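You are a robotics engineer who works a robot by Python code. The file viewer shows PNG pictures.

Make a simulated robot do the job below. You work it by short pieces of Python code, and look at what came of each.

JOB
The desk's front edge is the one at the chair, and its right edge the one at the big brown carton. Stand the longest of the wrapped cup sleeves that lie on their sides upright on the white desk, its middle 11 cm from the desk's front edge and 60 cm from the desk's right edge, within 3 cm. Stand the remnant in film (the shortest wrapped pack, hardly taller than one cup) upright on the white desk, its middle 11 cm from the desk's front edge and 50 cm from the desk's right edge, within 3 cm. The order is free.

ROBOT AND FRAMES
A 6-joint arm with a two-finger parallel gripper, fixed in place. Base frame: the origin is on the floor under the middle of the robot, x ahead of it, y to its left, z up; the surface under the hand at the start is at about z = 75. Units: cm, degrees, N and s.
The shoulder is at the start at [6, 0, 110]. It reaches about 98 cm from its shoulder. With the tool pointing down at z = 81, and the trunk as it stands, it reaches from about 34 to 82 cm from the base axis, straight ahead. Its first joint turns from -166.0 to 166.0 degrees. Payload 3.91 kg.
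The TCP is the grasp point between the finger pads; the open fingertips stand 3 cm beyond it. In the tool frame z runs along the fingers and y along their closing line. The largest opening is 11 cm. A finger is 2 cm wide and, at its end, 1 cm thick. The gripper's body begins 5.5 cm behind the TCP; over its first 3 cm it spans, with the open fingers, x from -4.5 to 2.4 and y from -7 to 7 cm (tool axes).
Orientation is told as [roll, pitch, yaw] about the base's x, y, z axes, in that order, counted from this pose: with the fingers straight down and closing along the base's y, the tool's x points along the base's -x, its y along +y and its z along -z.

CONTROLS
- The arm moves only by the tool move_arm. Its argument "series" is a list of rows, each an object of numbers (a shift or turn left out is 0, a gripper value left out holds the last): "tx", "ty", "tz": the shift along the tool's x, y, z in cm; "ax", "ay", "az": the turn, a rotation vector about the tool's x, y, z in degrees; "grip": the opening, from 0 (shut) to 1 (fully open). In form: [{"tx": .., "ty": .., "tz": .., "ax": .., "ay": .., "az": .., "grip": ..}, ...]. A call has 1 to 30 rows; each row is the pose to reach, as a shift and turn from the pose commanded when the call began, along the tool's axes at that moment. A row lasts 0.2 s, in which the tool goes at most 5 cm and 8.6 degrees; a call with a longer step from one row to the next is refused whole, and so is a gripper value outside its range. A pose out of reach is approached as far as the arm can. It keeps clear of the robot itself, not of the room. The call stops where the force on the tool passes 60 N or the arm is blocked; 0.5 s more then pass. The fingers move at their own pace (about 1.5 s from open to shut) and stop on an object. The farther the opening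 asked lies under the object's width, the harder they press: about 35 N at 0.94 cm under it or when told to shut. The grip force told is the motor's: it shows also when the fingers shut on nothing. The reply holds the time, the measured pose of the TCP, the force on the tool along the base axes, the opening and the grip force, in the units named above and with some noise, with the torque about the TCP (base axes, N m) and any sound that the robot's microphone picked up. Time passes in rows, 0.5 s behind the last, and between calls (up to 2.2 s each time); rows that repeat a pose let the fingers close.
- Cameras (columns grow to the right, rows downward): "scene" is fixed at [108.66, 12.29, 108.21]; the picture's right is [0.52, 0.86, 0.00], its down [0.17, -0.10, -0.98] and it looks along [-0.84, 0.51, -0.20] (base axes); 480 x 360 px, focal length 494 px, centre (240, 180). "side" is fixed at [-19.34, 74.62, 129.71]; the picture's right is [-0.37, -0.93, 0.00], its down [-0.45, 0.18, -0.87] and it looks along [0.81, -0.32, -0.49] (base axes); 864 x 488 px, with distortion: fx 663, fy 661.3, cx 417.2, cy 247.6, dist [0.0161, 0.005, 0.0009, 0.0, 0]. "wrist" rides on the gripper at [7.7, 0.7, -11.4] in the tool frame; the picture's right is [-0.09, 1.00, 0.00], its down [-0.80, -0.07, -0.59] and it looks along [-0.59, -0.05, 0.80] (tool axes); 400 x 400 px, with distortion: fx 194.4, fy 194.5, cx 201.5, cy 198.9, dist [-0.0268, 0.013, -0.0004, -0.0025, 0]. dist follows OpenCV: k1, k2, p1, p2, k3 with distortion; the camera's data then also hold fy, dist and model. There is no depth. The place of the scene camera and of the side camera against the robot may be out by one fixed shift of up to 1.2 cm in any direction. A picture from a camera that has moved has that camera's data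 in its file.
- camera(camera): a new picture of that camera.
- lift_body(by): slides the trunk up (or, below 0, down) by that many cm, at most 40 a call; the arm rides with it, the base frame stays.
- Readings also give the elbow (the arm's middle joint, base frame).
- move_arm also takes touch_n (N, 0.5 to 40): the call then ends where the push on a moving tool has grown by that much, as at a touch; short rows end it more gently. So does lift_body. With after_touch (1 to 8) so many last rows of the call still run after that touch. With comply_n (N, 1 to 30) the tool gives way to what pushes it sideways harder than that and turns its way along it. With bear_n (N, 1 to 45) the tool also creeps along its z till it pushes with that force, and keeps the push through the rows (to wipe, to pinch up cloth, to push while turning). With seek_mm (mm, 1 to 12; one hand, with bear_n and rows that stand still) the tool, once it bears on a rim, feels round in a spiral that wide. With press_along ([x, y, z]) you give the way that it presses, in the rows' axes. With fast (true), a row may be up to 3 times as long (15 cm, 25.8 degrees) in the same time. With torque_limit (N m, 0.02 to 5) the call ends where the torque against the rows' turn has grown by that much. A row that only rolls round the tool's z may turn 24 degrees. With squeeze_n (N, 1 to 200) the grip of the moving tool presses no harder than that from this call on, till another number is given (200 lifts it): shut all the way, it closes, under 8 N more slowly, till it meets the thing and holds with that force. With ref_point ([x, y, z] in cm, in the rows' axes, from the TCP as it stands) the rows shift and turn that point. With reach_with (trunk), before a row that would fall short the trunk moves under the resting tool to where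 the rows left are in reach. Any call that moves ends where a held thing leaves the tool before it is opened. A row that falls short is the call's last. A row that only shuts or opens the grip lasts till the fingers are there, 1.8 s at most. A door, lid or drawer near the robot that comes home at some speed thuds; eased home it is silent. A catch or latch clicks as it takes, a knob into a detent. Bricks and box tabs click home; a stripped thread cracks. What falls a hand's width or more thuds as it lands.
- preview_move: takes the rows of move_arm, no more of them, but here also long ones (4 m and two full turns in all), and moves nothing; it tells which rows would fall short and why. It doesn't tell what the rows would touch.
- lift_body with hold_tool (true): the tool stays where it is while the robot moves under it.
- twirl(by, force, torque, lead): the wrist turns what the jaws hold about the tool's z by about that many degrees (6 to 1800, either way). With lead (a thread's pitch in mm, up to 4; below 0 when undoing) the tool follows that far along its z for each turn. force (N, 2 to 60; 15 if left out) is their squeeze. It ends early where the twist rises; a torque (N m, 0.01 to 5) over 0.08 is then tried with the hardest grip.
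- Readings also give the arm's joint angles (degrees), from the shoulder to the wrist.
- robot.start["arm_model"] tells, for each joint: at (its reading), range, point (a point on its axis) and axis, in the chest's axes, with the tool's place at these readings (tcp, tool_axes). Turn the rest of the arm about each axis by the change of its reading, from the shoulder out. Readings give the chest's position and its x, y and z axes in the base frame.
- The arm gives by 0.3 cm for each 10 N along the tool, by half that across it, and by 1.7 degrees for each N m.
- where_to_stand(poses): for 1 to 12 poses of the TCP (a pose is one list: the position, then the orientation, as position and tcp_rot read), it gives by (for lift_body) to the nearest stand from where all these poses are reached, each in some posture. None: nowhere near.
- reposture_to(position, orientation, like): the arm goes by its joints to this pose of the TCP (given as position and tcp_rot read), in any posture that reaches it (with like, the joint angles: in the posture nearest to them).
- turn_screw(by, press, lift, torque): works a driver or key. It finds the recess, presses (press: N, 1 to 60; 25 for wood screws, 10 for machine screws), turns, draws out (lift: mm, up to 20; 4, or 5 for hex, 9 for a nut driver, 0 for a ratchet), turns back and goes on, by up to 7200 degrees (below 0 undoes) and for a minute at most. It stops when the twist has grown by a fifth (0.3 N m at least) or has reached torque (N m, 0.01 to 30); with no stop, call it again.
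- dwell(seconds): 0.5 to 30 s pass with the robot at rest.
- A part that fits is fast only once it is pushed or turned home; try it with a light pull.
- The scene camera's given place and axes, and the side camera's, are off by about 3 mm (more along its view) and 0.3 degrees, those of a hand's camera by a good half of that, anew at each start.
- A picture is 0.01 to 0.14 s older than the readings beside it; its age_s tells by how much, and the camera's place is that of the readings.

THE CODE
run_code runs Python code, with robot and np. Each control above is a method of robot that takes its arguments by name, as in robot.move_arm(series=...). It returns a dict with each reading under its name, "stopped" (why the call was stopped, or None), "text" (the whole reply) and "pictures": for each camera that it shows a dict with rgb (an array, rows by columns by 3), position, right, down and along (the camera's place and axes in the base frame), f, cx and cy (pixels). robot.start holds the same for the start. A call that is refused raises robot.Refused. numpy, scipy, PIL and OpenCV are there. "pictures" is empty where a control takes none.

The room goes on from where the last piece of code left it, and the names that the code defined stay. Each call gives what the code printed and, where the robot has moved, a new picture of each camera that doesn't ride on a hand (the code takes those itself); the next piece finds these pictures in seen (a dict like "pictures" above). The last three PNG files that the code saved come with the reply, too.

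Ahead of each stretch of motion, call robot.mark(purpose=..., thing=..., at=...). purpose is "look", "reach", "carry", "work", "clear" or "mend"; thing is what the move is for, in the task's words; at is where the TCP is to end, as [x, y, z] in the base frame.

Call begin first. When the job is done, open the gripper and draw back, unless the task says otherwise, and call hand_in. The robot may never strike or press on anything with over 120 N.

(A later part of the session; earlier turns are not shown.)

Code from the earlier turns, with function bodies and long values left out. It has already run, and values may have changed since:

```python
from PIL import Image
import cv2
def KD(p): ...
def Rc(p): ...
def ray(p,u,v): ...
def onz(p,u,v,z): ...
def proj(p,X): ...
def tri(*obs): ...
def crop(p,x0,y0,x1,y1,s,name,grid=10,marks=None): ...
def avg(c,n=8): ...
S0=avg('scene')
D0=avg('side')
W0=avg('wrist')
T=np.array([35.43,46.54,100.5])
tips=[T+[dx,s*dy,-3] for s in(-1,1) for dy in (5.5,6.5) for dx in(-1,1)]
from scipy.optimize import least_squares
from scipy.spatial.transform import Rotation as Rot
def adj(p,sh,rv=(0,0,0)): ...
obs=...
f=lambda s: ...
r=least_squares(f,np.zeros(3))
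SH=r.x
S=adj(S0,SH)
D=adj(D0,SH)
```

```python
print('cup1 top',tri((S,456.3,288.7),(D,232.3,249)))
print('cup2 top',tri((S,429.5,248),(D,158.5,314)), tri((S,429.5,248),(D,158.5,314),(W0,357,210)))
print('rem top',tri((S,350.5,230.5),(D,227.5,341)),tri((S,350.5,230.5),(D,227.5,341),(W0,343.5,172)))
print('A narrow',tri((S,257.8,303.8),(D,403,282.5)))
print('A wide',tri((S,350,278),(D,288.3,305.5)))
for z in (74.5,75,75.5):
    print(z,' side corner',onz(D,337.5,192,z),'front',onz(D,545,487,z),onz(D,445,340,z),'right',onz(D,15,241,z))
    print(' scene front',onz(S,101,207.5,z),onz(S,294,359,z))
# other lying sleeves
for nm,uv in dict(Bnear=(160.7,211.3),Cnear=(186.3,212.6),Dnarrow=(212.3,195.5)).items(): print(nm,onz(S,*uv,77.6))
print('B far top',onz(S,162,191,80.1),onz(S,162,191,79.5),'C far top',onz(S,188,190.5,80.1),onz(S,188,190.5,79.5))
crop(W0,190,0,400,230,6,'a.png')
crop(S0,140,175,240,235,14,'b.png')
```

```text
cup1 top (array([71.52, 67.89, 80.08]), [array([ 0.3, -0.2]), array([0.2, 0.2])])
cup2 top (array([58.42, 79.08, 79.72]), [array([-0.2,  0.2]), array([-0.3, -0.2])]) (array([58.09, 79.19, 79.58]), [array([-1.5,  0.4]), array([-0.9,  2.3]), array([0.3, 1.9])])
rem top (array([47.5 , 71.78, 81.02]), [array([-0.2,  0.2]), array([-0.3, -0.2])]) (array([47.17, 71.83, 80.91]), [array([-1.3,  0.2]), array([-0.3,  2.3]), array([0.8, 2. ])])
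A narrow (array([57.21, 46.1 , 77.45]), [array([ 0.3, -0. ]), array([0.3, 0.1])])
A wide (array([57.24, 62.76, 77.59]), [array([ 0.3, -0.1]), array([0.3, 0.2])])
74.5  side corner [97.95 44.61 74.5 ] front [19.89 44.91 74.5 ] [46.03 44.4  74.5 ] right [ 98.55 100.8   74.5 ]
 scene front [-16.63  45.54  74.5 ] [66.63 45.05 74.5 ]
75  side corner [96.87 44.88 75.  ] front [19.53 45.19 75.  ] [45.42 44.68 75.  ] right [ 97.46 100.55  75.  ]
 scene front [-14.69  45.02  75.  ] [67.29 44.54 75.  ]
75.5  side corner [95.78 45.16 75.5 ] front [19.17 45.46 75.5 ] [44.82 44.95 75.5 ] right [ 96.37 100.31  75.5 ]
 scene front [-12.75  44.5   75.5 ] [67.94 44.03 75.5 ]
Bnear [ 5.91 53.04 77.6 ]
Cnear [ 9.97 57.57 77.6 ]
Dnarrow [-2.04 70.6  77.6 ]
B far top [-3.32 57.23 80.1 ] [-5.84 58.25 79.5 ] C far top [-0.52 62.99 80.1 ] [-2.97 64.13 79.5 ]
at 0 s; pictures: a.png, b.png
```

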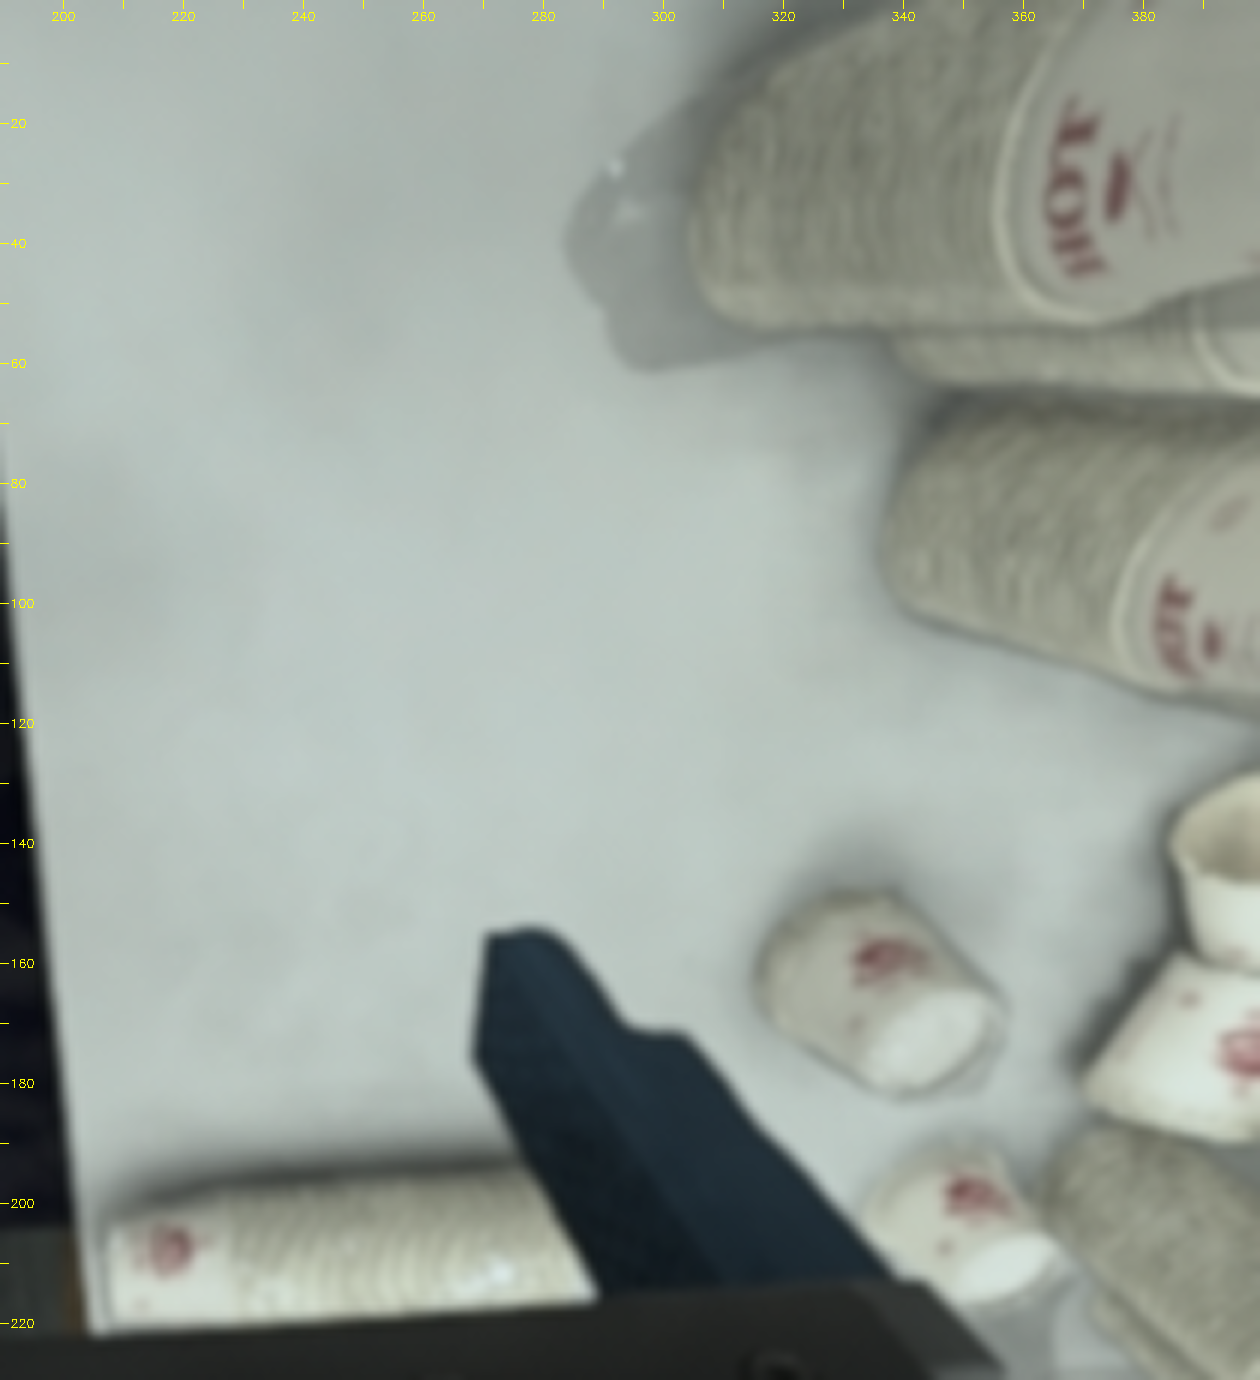

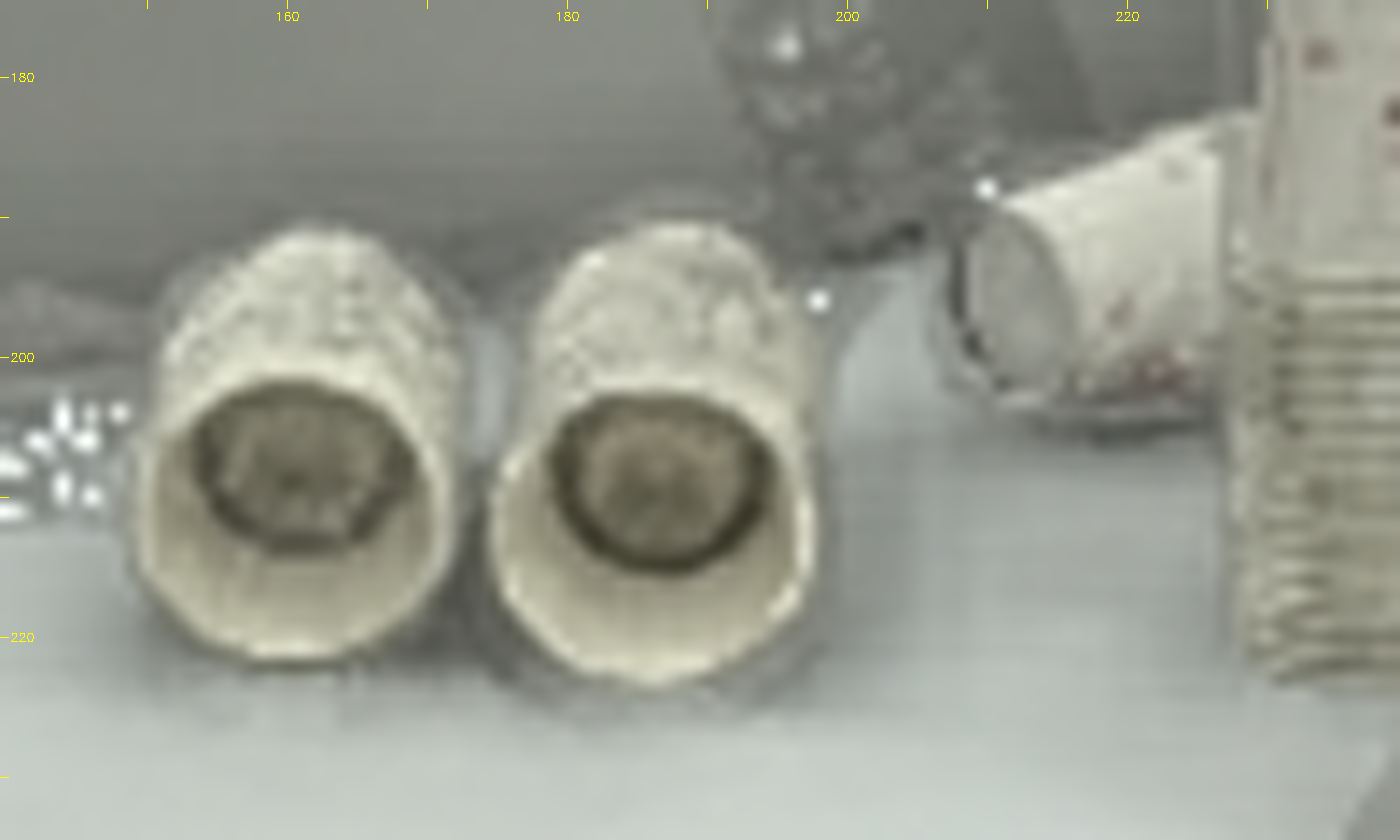

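```python
for nm,a,b in [('s1',(254,158),(323,365)),('s2',(303,173),(234,359.5)),('s3',(279,166),(262,384)),('s4',(344,164),(140,346.5)),('s5',(329,159),(131.5,385)),('s6',(303,168),(200,392.5)),('s7',(239,172),(232,450)),('s8',(457,181),(83,256)),('s9',(459,168),(10,279))]:
    print(nm,tri((S,*a),(D,*b)))
print('lying cups',onz(S,374,232,77.5),onz(S,420,244,77.5),onz(W0,395,140,77.5),onz(W0,380,171,77.5))
print('E wide',onz(S,387.5,202,80),'F narrow',onz(S,402,206,80))
# chair back : side vs wrist
print('chair back top rays')
for z in (85,90,95,100):
    print(z,onz(D,640,76,z),onz(D,770,110,z),onz(W0,25,113,z))
print('armrest',[onz(W0,185,57,z) for z in(62,66,70)],[onz(D,525,445,z) for z in(62,66,70)])
print('armrest right',tri((S,150,305),(D,480,229)))
print('seat',tri((W0,71,104),(D,640,400)))
for z in (45,50): print(onz(D,545,317,z),onz(W0,130,208,z))
```

```text
s1 (array([26.12, 65.21, 91.59]), [array([-0.4,  0.2]), array([-1. , -0.4])])
s2 (array([33.28, 72.09, 88.97]), [array([-0.5,  0.3]), array([-1.1, -0.6])])
s3 (array([27.76, 70.31, 89.77]), [array([-0.1,  0.1]), array([-0.3, -0.1])])
s4 (array([36.4 , 79.93, 90.53]), [array([-0.4,  0.4]), array([-0.9, -0.7])])
s5 (array([30.86, 80.79, 90.68]), [array([-0.6,  0.5]), array([-1.6, -1.2])])
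s6 (array([29.31, 75.39, 89.16]), [array([ 0.2, -0.1]), array([0.5, 0.3])])
s7 (array([18.64, 70.53, 88.76]), [array([16.5, -7.5]), array([49.5, 18.2])])
s8 (array([57.8 , 85.59, 90.12]), [array([-0.7,  0.8]), array([-1. , -1.2])])
s9 (array([53.35, 92.26, 91.08]), [array([-0.6,  0.8]), array([-1. , -1.2])])
lying cups [42.23 83.29 77.5 ] [51.87 85.05 77.5 ] [42.83 81.41 77.5 ] [49.22 81.61 77.5 ]
E wide [33.24 96.66 80.  ] F narrow [37.44 96.58 80.  ]
chair back top rays
85 [115.7  -39.81  85.  ] [ 82.1  -47.21  85.  ] [31.64 23.72 85.  ]
90 [100.17 -26.65  90.  ] [ 70.44 -33.19  90.  ] [30.92 28.08 90.  ]
95 [ 84.63 -13.48  95.  ] [ 58.78 -19.18  95.  ] [30.19 32.44 95.  ]
100 [ 69.1   -0.32 100.  ] [ 47.12  -5.16 100.  ] [ 29.47  36.79 100.  ]
armrest [array([27.49, 43.78, 62.  ]), array([27.51, 44.05, 66.  ]), array([27.53, 44.32, 70.  ])] [array([35.97, 36.87, 62.  ]), array([32.65, 39.13, 66.  ]), array([29.34, 41.39, 70.  ])]
armrest right (array([60.13, 31.16, 82.06]), [array([11.2,  0.8]), array([ 8.2, -0.9])])
seat (array([33.64, 19.79, 66.71]), [array([5.3, 0.5]), array([ 6.5, -2.9])])
[81.17  4.43 45.  ] [79.19 10.81 45.  ]
[75.16  8.63 50.  ] [75.34 13.53 50.  ]
at 0 s; pictures: none, as the robot has not moved
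```

```python
from scipy.spatial.transform import Slerp
from scipy.interpolate import PchipInterpolator
R0=np.diag([-1.,1,-1])
def Rr(rpy): return Rot.from_euler('xyz',rpy,degrees=True).as_matrix()@R0
def RT(az,t): return Rr([0,-t,az])
camT=Rr([0,0,0]).T@(W0['position']-T); camR=(Rr([0,0,0]).T@Rc(W0).T).T
def wcam(pos,R):
    q=dict(W0); q['position']=np.array(pos)+R@camT
    q['right'],q['down'],q['along']=(R@camR.T).T
    return q
pts=dict(Bn=(6,53,77.5),Bf=(-8,59,77.5),Cn=(10,57.6,77.5),Cf=(-5,65,77.5),Dn=(-2,70.6,77.5),Df=(-4,87,77.5),En=(33,96.6,80),Ef=(17,99,80),Fn=(37.4,96.6,80),Ff=(52,97,80),rem=(47.3,71.8,80))
for pos,az,t in [((36,50,103),90,30),((36,50,103),105,25),((35,50,104),110,25),((35,50,106),115,20),((33,50,106),110,25),((38,52,104),110,25)]:
    q=wcam(pos,RT(az,t)); print(pos,az,t,q['position'])
    print('   ',{k:tuple(np.round(proj(q,v)[0]).astype(int).tolist()) for k,v in pts.items()})
```

```text
(36, 50, 103) 90 30 [ 35.36  37.63 109.05]
    {'Bn': (425, 7), 'Bf': (487, 44), 'Cn': (365, 52), 'Cf': (421, 87), 'Dn': (380, 113), 'Df': (344, 158), 'En': (218, 189), 'Ef': (264, 189), 'Fn': (205, 190), 'Ff': (163, 194), 'rem': (154, 145)}
(36, 50, 103) 105 25 [ 38.43  38.44 110.1 ]
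    {'Bn': (359, 87), 'Bf': (388, 124), 'Cn': (321, 107), 'Cf': (353, 143), 'Dn': (326, 157), 'Df': (296, 190), 'En': (183, 204), 'Ef': (226, 209), 'Fn': (170, 203), 'Ff': (124, 201), 'rem': (127, 148)}
(35, 50, 104) 110 25 [ 38.43  38.7  111.1 ]
    {'Bn': (339, 95), 'Bf': (363, 133), 'Cn': (305, 111), 'Cf': (332, 149), 'Dn': (307, 161), 'Df': (278, 191), 'En': (168, 200), 'Ef': (211, 208), 'Fn': (154, 199), 'Ff': (106, 195), 'rem': (113, 139)}
(35, 50, 106) 115 20 [ 39.12  39.64 114.1 ]
    {'Bn': (321, 115), 'Bf': (342, 151), 'Cn': (291, 127), 'Cf': (315, 164), 'Dn': (292, 175), 'Df': (265, 204), 'En': (157, 207), 'Ef': (199, 217), 'Fn': (143, 205), 'Ff': (94, 198), 'rem': (109, 139)}
(33, 50, 106) 110 25 [ 36.43  38.7  113.1 ]
    {'Bn': (327, 87), 'Bf': (354, 126), 'Cn': (294, 103), 'Cf': (324, 141), 'Dn': (299, 154), 'Df': (272, 186), 'En': (162, 195), 'Ef': (205, 202), 'Fn': (148, 193), 'Ff': (101, 189), 'rem': (105, 130)}
(38, 52, 104) 110 25 [ 41.43  40.7  111.1 ]
    {'Bn': (361, 89), 'Bf': (382, 129), 'Cn': (324, 106), 'Cf': (348, 145), 'Dn': (322, 158), 'Df': (289, 189), 'En': (178, 198), 'Ef': (221, 206), 'Fn': (164, 197), 'Ff': (116, 193), 'rem': (128, 134)}
at 0 s; pictures: none, as the robot has not moved
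```

```python
CUR=dict(p=T.copy(),R=Rr([0,0,0]),g=1.0)
def torow(p,R,g=None):
    d=CUR['R'].T@(np.array(p)-CUR['p']); a=np.degrees(Rot.from_matrix(CUR['R'].T@R).as_rotvec())
    r=dict(tx=d[0],ty=d[1],tz=d[2],ax=a[0],ay=a[1],az=a[2])
    if g is not None: r['grip']=g
    return {k:float(v) for k,v in r.items()}
def path(wps,vmax=4.0,wmax=7.8,ramp=3,nmin=2):
    # wps: list of (pos, az, tilt, grip); smooth path from the current commanded pose
    Q=np.array([[*CUR['p'],*CUR['at'],CUR['g']]]+[[*w[0],w[1],w[2],w[3]] for w in wps],float)
    def cost(a,b): return max(np.linalg.norm(a[:3]-b[:3])/vmax,np.hypot(a[3]-b[3],a[4]-b[4])/wmax,1e-6)
    s=np.r_[0,np.cumsum([cost(Q[i],Q[i+1]) for i in range(len(Q)-1)])]
    F=PchipInterpolator(s,Q); ss=np.linspace(0,s[-1],600); X=F(ss)
    c=np.r_[0,np.cumsum([cost(X[i],X[i+1]) for i in range(599)])]
    n=max(nmin,int(np.ceil(c[-1]+ramp-1)))
    while True:
        w=np.array([min(1,(i+1)/ramp,(n-i)/ramp) for i in range(n)])
        if w.sum()>=c[-1]: break
        n+=1
    u=np.cumsum(w)/w.sum()*c[-1]
    return F(np.interp(u,c,ss))
def rows_of(X): return [torow(x[:3],RT(x[3],x[4]),float(np.clip(x[5],0,1))) for x in X]
def show(r):
    print({k:r.get(k) for k in('stopped','time_s','position','tcp_rot','force','torque','finger_gap','grip_force','joint angles','elbow','chest position')})
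    if 'sound' in r['text'] or 'heard' in r['text']: print(r['text'])
def run(X,**kw):
    r=robot.move_arm(series=rows_of(X),**kw); x=X[-1]
    if r['stopped'] is None:
        CUR.update(p=x[:3].copy(),R=RT(x[3],x[4]),at=(x[3],x[4]),g=x[5])
    else:
        CUR.update(p=np.array(r['position']),R=Rr(r['tcp_rot']),at=(r['tcp_rot'][2],-r['tcp_rot'][1]),g=x[5])
    show(r); return r
CUR['at']=(0,0)
X=path([((36.5,52,104),105,27,1.0)])
print(len(X))
print(robot.preview_move(series=rows_of(X))['text'])
allp=[((36.5,52,104),105,27),((47.3,67.6,84.8),88,32),((47.3,71.8,78.4),88,32),((47.3,71.8,84),88,32),((47,56,78.4),88,32),((47,52,88),90,40),((57.2,48,86),90,50),((57.2,51.5,78.3),90,50),((57.2,51.5,92),90,50),((47,54,95),45,5),((37,56,90),0,-40),((38,56,86),0,-40)]
print(robot.preview_move(series=[torow(p,RT(a,t)) for p,a,t in allp])['text'])
```

```text
16
every row is in reach
every row is in reach
at 0 s; pictures: scene, side
```

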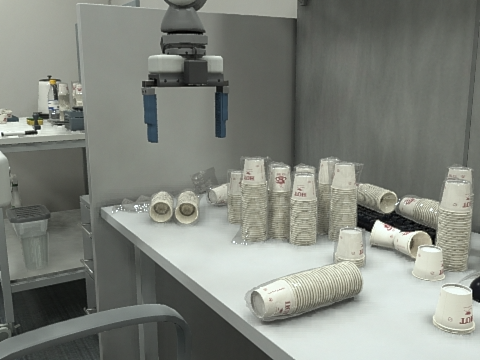

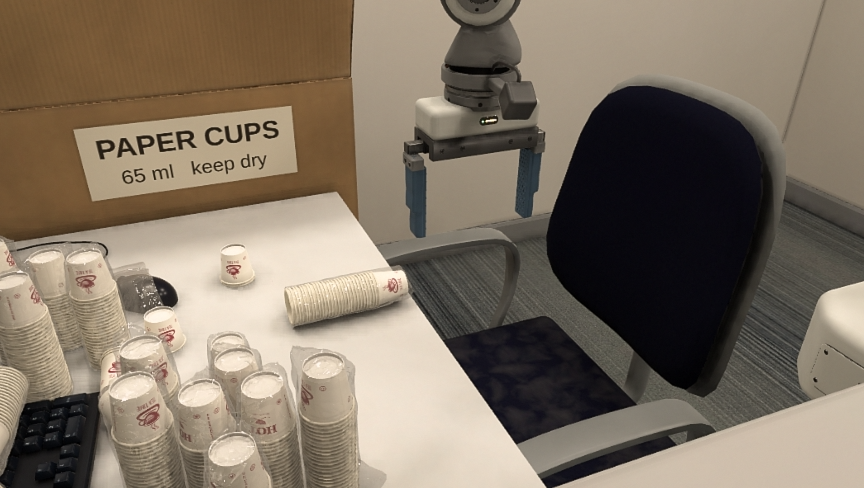

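```python
robot.mark(purpose='reach',thing='the remnant in film',at=[47.3,71.8,78.4])
r=run(X)
W1=avg('wrist');S1=avg('scene',4);D1=avg('side',4); P1=(np.array(r['position']),Rr(r['tcp_rot']))
crop(W1,0,0,400,260,4,'a.png',grid=10)
crop(W1,240,50,400,220,8,'b.png',grid=10)
crop(W1,100,130,280,230,8,'c.png',grid=10)
```

```text
{'stopped': None, 'time_s': 3.7, 'position': [36.58, 51.95, 104.08], 'tcp_rot': [-0.1, -27.2, 105.0], 'force': [0.9, 0.2, 0.0], 'torque': [0.01, -0.01, 0.0], 'finger_gap': 11.01, 'grip_force': 0.0, 'joint angles': [-52.5, 29.7, 0.0, 99.7, 35.3, 38.8, -78.1], 'elbow': [20.21, 18.33, 143.21], 'chest position': [0.04, 0.07, 110.02]}
at 4 s; pictures: scene, side, a.png, b.png, c.png
```

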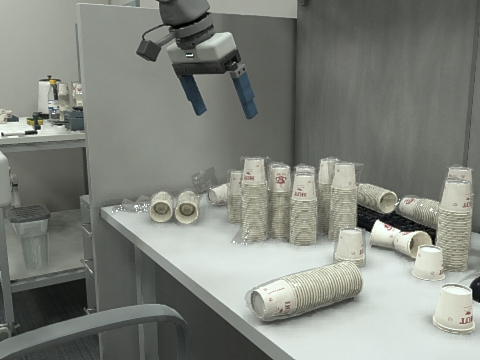

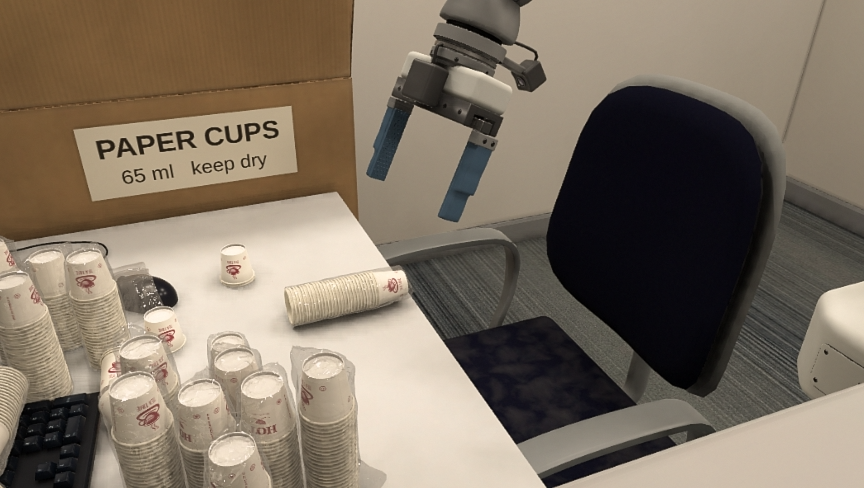

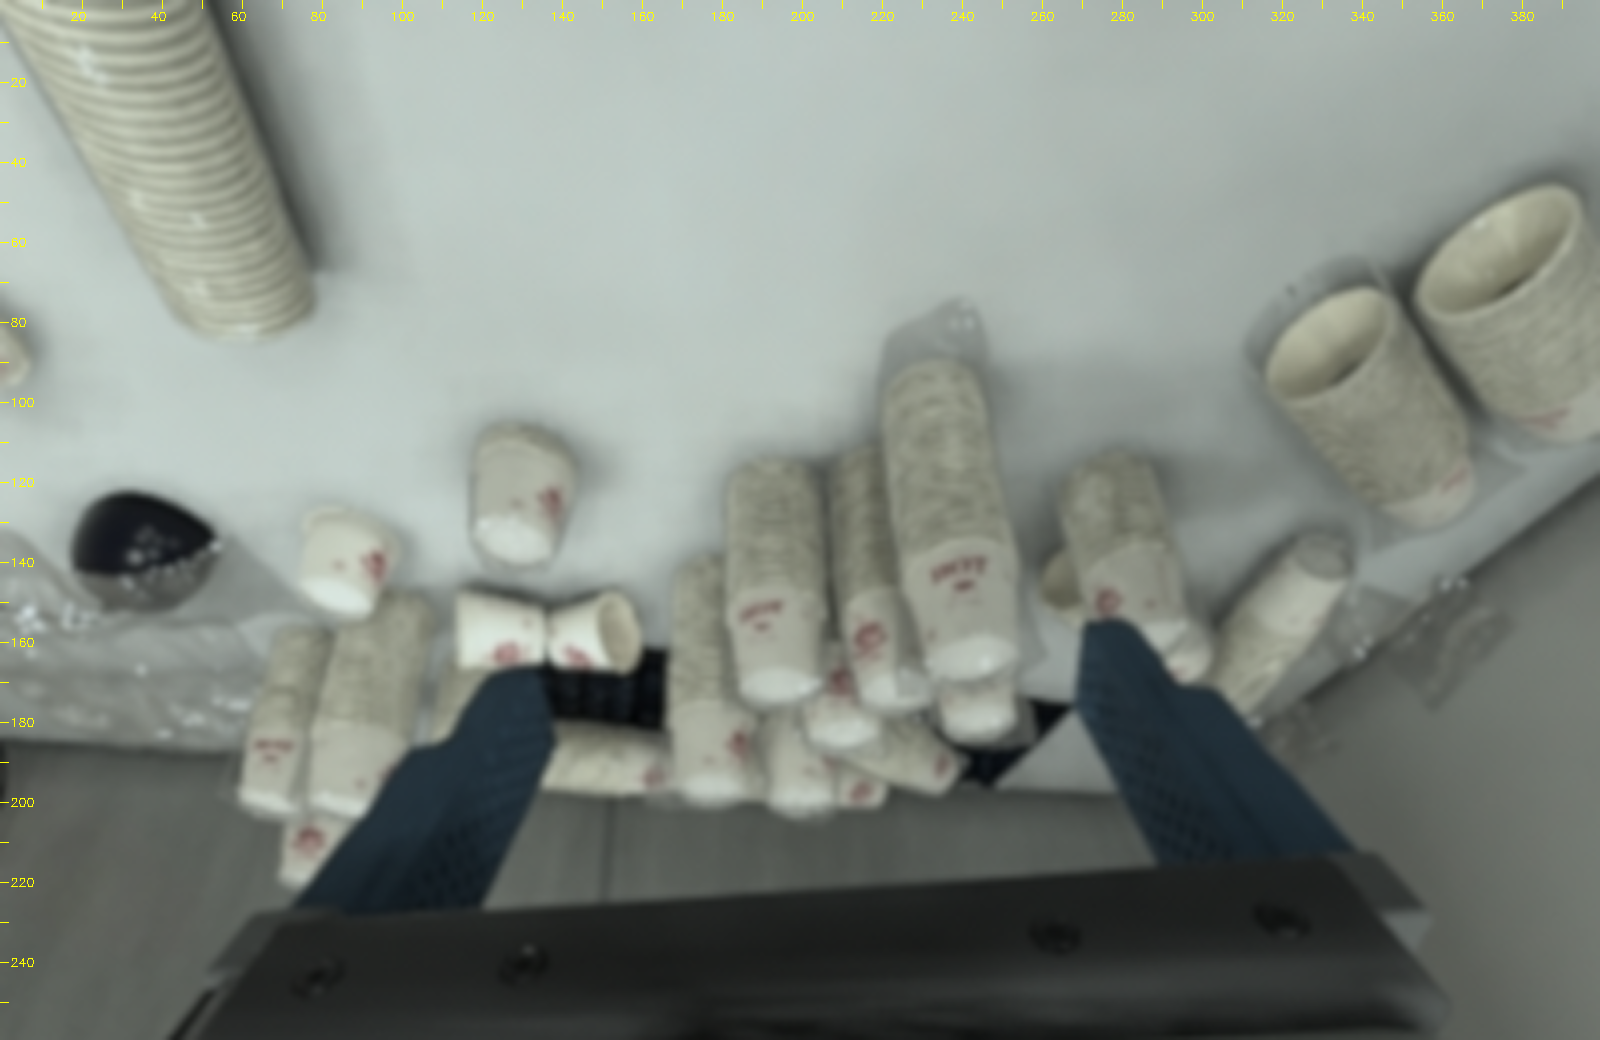

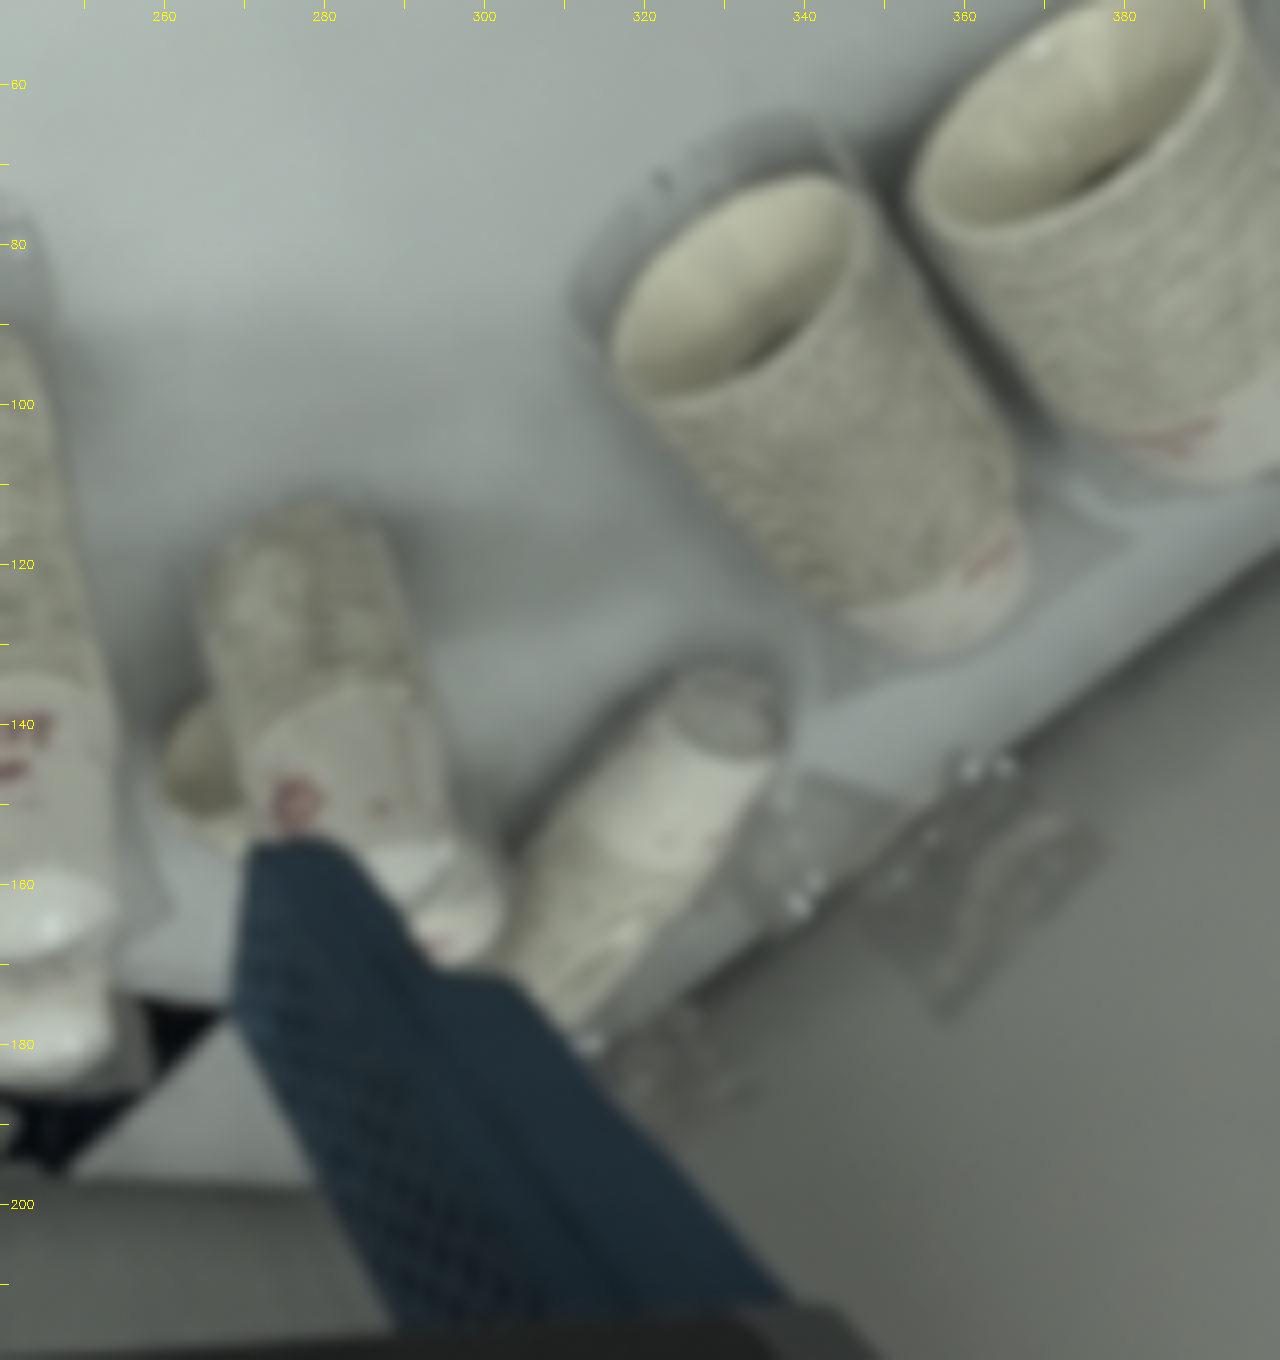

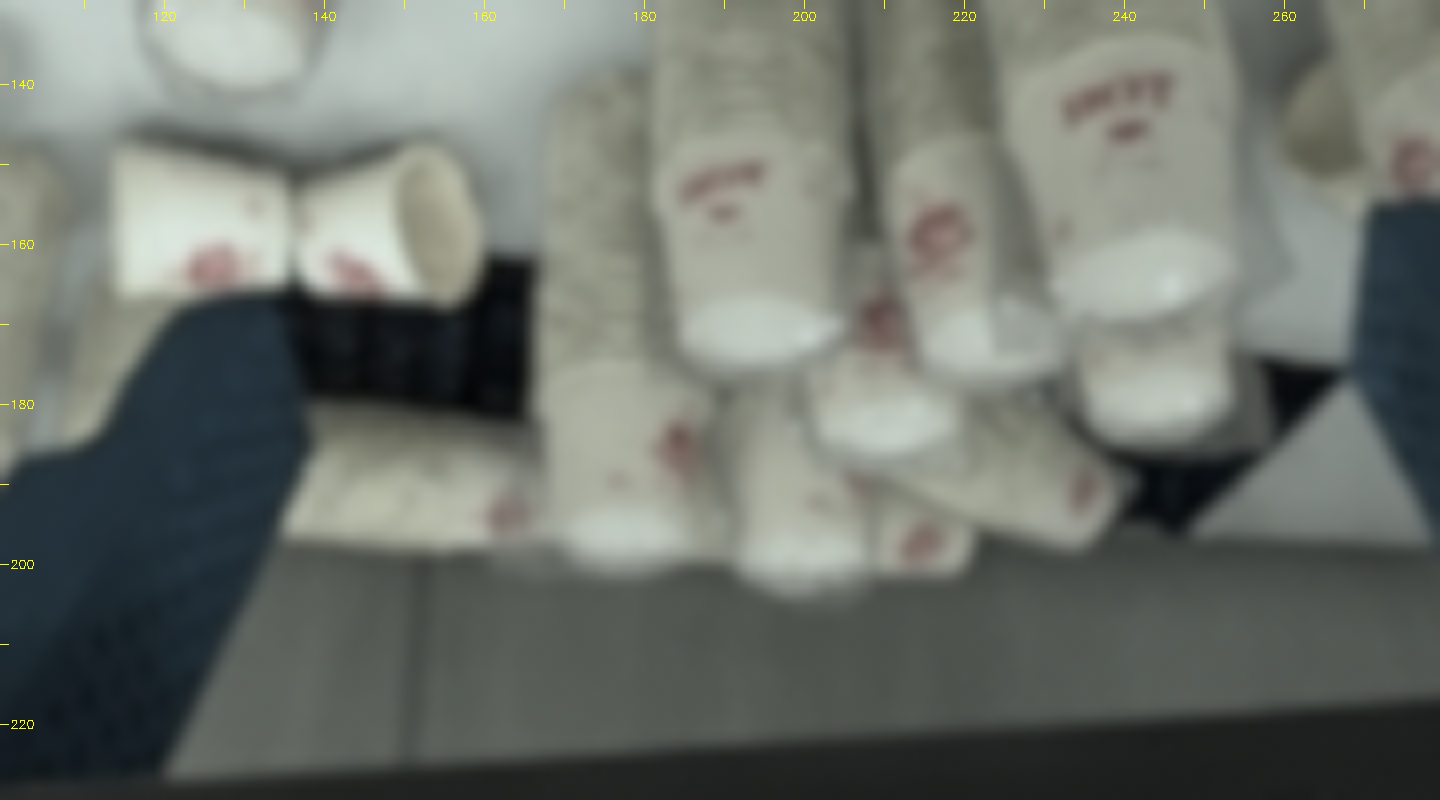

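```python
print('B wide',tri((S,160.7,211.3),(W1,373.5,61.5)))
print('C wide',tri((S,186.3,212.6),(W1,331.5,85.5)))
print('D narrow',tri((S,212.3,195.5),(W1,330,138.5)))
print('rem top',tri((S,350.5,230.5),(D,227.5,341),(W1,127.5,134)),tri((W0,343.5,172),(W1,127.5,134)))
print('cup2 top',tri((W0,357,210),(W1,84,148)))
def ring(c,a,r,n=40):
    a=np.array(a,float)/np.linalg.norm(a); u=np.cross(a,[0,0,1.]) if abs(a[2])<.9 else np.cross(a,[1,0,0.]); u/=np.linalg.norm(u); v=np.cross(a,u)
    t=np.linspace(0,2*np.pi,n); return np.array(c)+r*(np.outer(np.cos(t),u)+np.outer(np.sin(t),v))
def sleeve(w,n,r=2.5):
    w=np.array(w,float);n=np.array(n,float);a=(n-w)/np.linalg.norm(n-w)
    return [ring(w,a,r),ring(n-4.5*a,a,r),ring(n,a,1.8)]
def over(p,box,s,name,curves):
    x0,y0,x1,y1=box
    im=cv2.resize(np.ascontiguousarray(p['rgb'][y0:y1,x0:x1]),None,fx=s,fy=s,interpolation=cv2.INTER_CUBIC)
    for c in curves:
        uv=(proj(p,c)-[x0,y0]+.5)*s
        cv2.polylines(im,[uv.round().astype(np.int32)],False,(0,255,0),1,cv2.LINE_AA)
    Image.fromarray(im).save(name)
print('C narrow top',onz(W1,358,129.5,79.2),'C last rim top',onz(W1,356,122,80),'B last rim top',onz(W1,390,101,80),'B narrow top',onz(W1,396,108,79.2))
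print('D last rim top',onz(W1,321,157,80), 'D end?',onz(W1,309,178,79),onz(W1,305,173,80))
print('G wide',onz(W1,266,144,77.5),'G narrow',onz(W1,297,166,78.5))
print('F narrow',onz(W1,166,192,80),'E narrow',onz(W1,237,191,80),'H narrow',onz(W1,220,196,80))
```

```text
B wide (array([ 6.72, 52.59, 77.84]), [array([-0.5,  0. ]), array([-0.9,  0.7])])
C wide (array([10.4 , 57.29, 77.72]), [array([-0.3,  0.1]), array([-0.4,  0.4])])
D narrow (array([ 0.8 , 68.89, 78.3 ]), [array([-0.8,  0.3]), array([-0.7,  0.7])])
rem top (array([47.43, 71.71, 80.92]), [array([-0.8,  0.7]), array([0.4, 0.7]), array([-0.6,  1.2])]) (array([47.57, 72.62, 79.64]), [array([0.3, 0.3]), array([ 0.2, -0.3])])
cup2 top (array([58.81, 80.28, 78.17]), [array([ 0., -0.]), array([-0., -0.])])
C narrow top [-2.46 64.41 79.2 ] C last rim top [ 0.93 62.09 80.  ] B last rim top [-1.15 56.87 80.  ] B narrow top [-5.13 58.42 79.2 ]
D last rim top [-0.02 73.46 80.  ] D end? [-5.16 84.54 79.  ] [-0.64 80.8  80.  ]
G wide [15.04 73.57 77.5 ] G narrow [ 2.27 79.8  78.5 ]
F narrow [39.11 96.84 80.  ] E narrow [15.88 93.61 80.  ] H narrow [20.63 97.75 80.  ]
at 4 s; pictures: none, as the robot has not moved
```

```python
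def ext(w,n,L):
    w=np.array(w,float);n=np.array(n,float); return w+(n-w)/np.linalg.norm(n-w)*L
Bw=(6.6,52.6,77.7);Cw=(10.3,57.3,77.7);Dn=(0.3,69.2,78)
cs=sleeve(Bw,ext(Bw,(-5.1,58.6,77.7),13.5))+sleeve(Cw,ext(Cw,(-2.4,64.2,77.7),14))+sleeve(ext(Dn,(-2.5,83,77.7),14.5),Dn)+sleeve((15.0,73.6,77.6),(2.3,79.8,77.6))
over(W1,(240,40,400,200),8,'a.png',cs)
over(S,(140,170,280,240),10,'b.png',cs)
A=sleeve((57.24,62.76,77.55),(57.2,46.1,77.5))
over(W1,(0,0,160,160),7,'c.png',A+[ring((47.4,71.75,81),(0,0,1),1.8),ring((47.4,71.75,75),(0,0,1),2.5)])
```

```text
at 4 s; pictures: a.png, b.png, c.png
```

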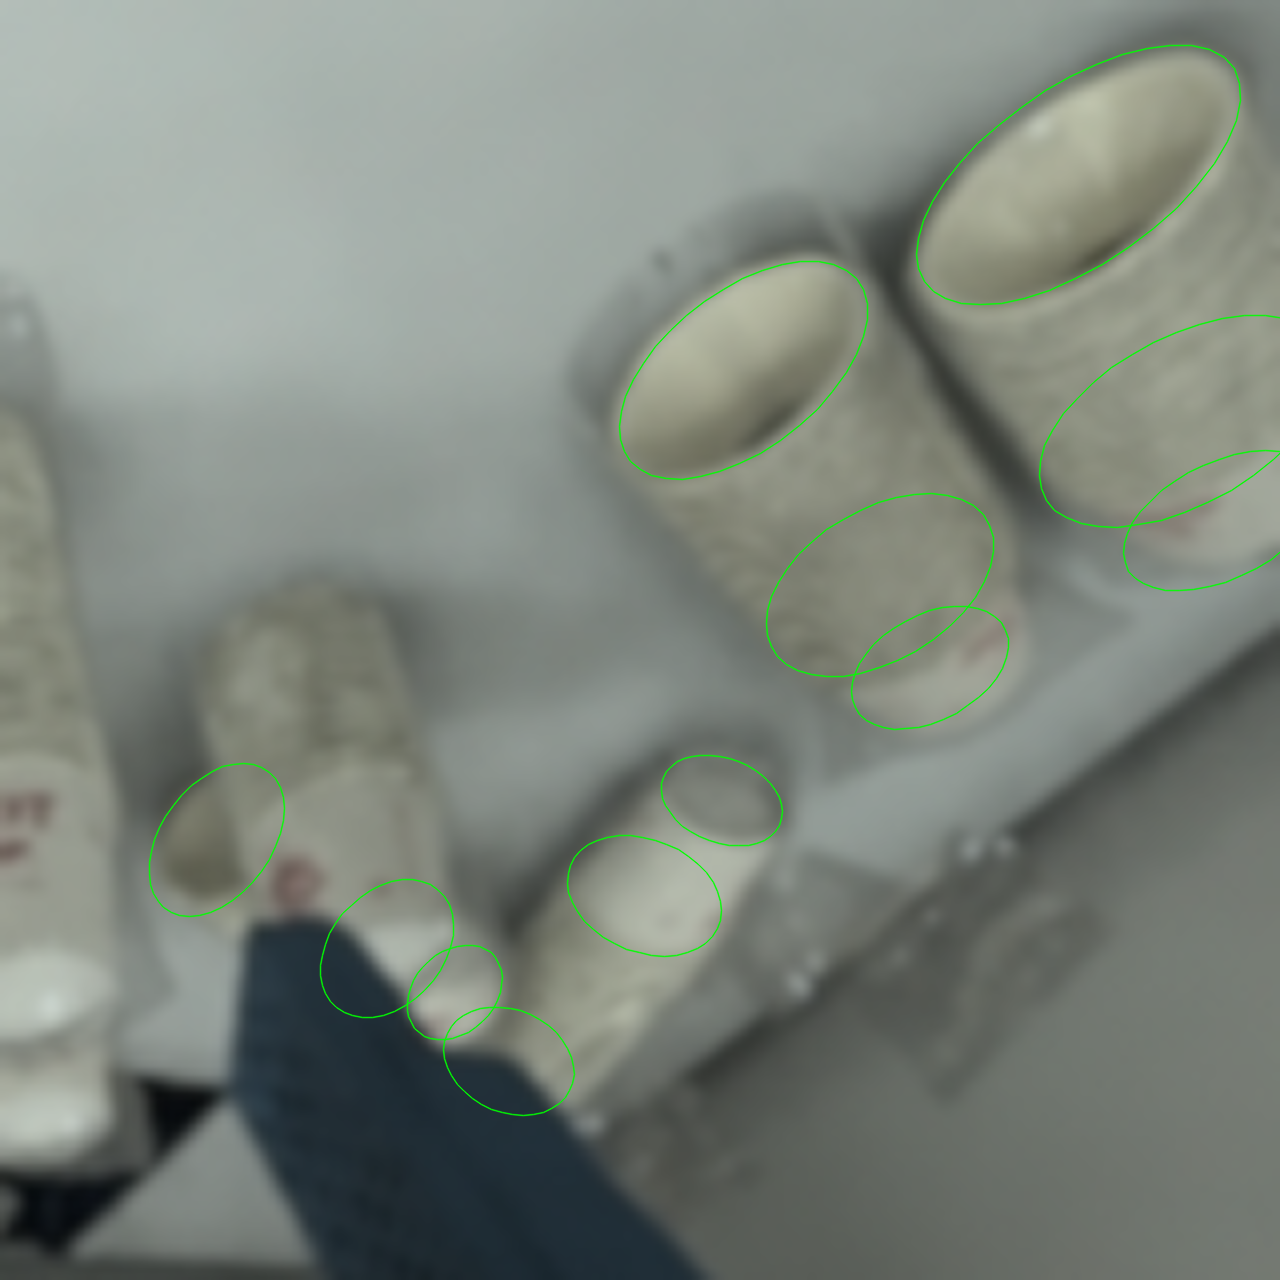

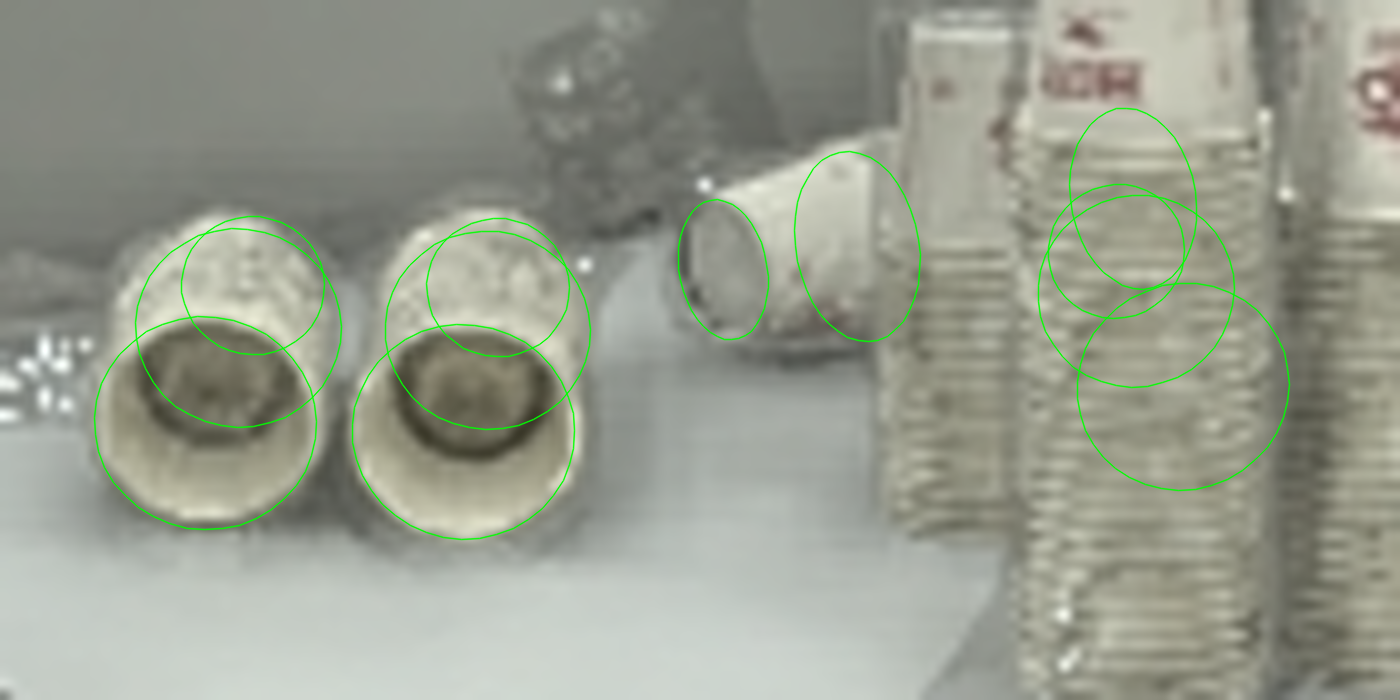

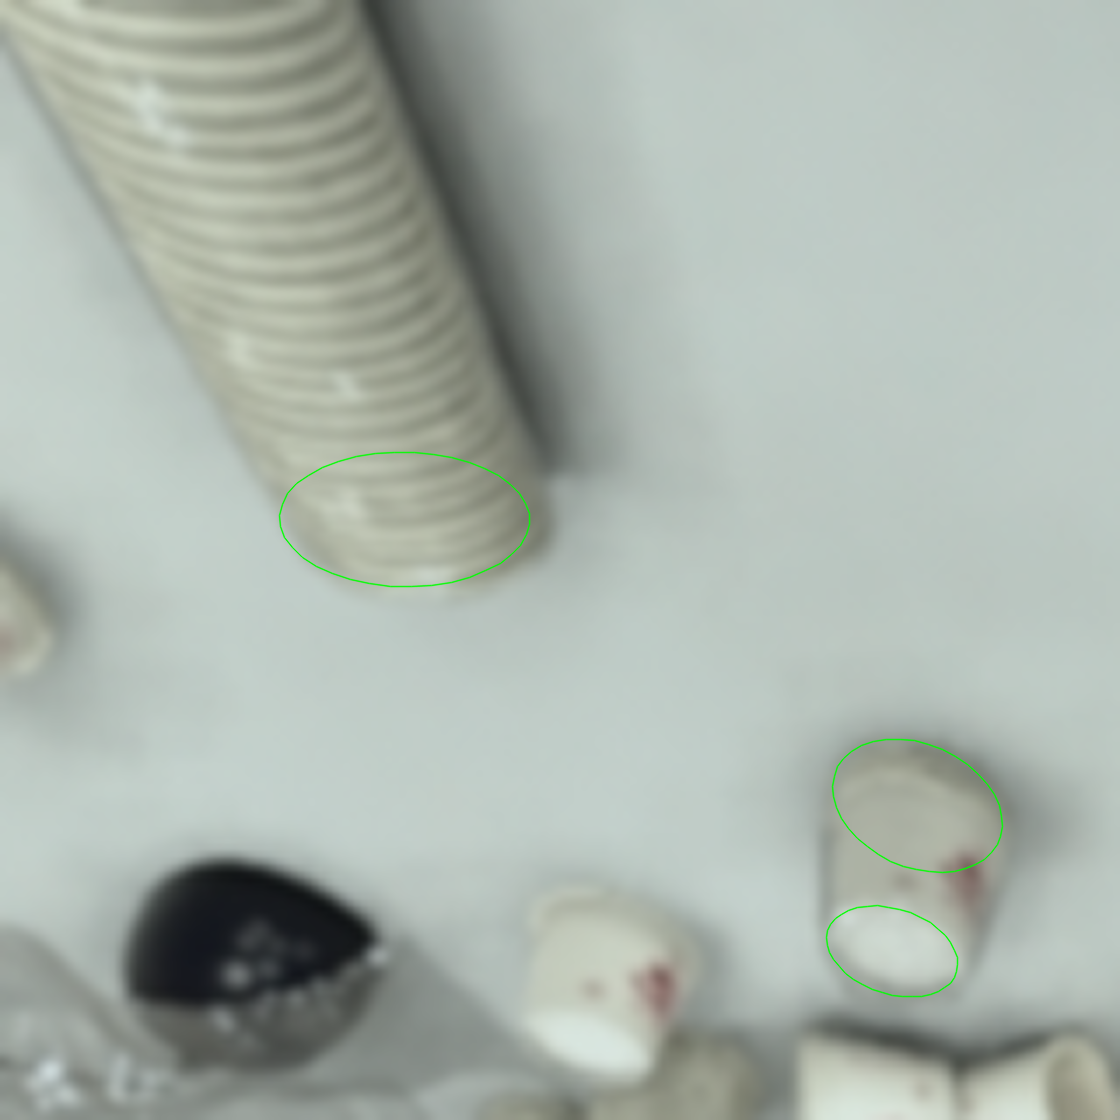

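```python
s7=tri((S,239,172),(W1,287,157));print('s7',s7)
s10=tri((D,232,450),(W1,244,180));print('s10',s10)
print('F wide',onz(D,9,383,80),onz(D,9,383,79.5), 'F narrow', tri((S,402,206),(W1,167,190)))
print('H',tri((S,387.5,202),(W1,187,193)))
stand=[(26.1,65.2,91.6),(33.3,72.1,89),(27.8,70.3,89.8),(36.4,79.9,90.5),(30.9,80.8,90.7),(29.3,75.4,89.2),tuple(s7[0]),tuple(s10[0]),(57.8,85.6,90.1),(53.3,92.3,91)]
def sim(pos,az,t,gap):
    R=RT(az,t);q=wcam(pos,R);im=np.full((260,400,3),200,np.uint8)
    def hull(pts,col):
        uv=proj(q,pts).astype(np.float32); cv2.fillConvexPoly(im,cv2.convexHull(uv).astype(np.int32),col)
    for w,n in [(ext(Dn,(-2.5,83,77.7),17),Dn),((55,96.8,80),(39,96.8,80)),((34,96.6,80),(20,97.7,80)),((30,88,80),(16,93.6,80))]:
        hull(np.vstack(sleeve(w,n)),(255,0,0))
    for s in stand: hull(np.vstack(sleeve((s[0],s[1],75),s)),(120,120,80))
    for sg in(-1,1):
        hull(np.array([pos+R@np.array([x,sg*(gap/2+y),z]) for x in(-1,1) for y in(0,1.4) for z in(3,-5)]),(0,50,120))
    im[218:]=40
    return im
c=[((38,54.5,103),102,27,8.2),((40,57,102),100,27,8.2),((42,60,101),98,27,8.2),((44,63,100),95,28,8.2),((40,57,98),100,28,8.2),((45,64,97),93,28,8.2)]
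ims=[sim(np.array(p,float),a,t,g) for p,a,t,g in c]
Image.fromarray(np.vstack([np.hstack(ims[:3]),np.hstack(ims[3:])])).save('a.png')
```

```text
s7 (array([15.48, 67.8 , 86.63]), [array([-1.5,  1. ]), array([-1.2,  1.7])])
s10 (array([22.38, 73.83, 88.42]), [array([-0.8, -0.5]), array([ 0.2, -0.3])])
F wide [50.09 94.77 80.  ] [50.81 94.98 79.5 ] F narrow (array([38.85, 94.84, 80.45]), [array([-0.3,  0.4]), array([-0.1,  0.3])])
H (array([32.15, 97.8 , 79.55]), [array([-0.2,  0.3]), array([-0.1,  0.3])])
at 4 s; pictures: a.png
```

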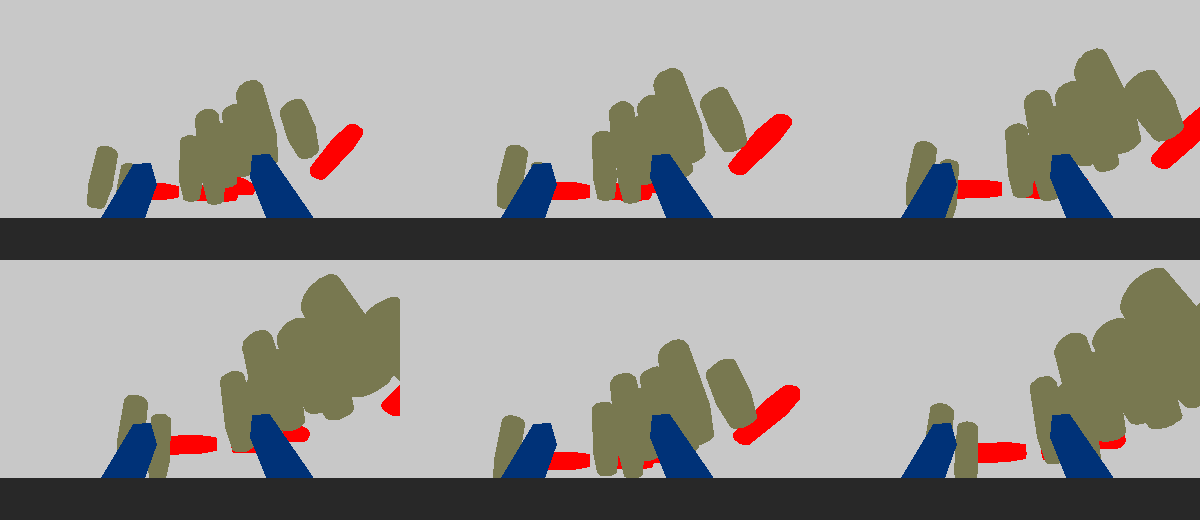

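```python
robot.mark(purpose='reach',thing='the remnant in film',at=[47.4,71.8,78.4])
r=run(path([((41,58.5,100.5),99,28,0.75)],ramp=2))
W2=avg('wrist');S2=avg('scene',4);D2=avg('side',4); P2=(np.array(r['position']),Rr(r['tcp_rot']))
crop(W2,0,0,400,240,4,'a.png',grid=10)
over(W2,(280,70,400,210),8,'b.png',sleeve(ext(Dn,(-2.5,83,77.7),14.5),Dn))
crop(W2,100,130,280,230,8,'c.png',grid=10)
```

```text
{'stopped': None, 'time_s': 5.0, 'position': [41.03, 58.54, 100.69], 'tcp_rot': [0.0, -28.0, 99.3], 'force': [-0.6, -0.3, -0.4], 'torque': [-0.02, 0.0, -0.01], 'finger_gap': 8.24, 'grip_force': 0.1, 'joint angles': [-53.2, 41.1, 0.0, 85.2, 33.1, 38.2, -69.6], 'elbow': [23.55, 23.22, 137.42], 'chest position': [0.03, 0.08, 110.03]}
at 5 s; pictures: scene, side, a.png, b.png, c.png
```

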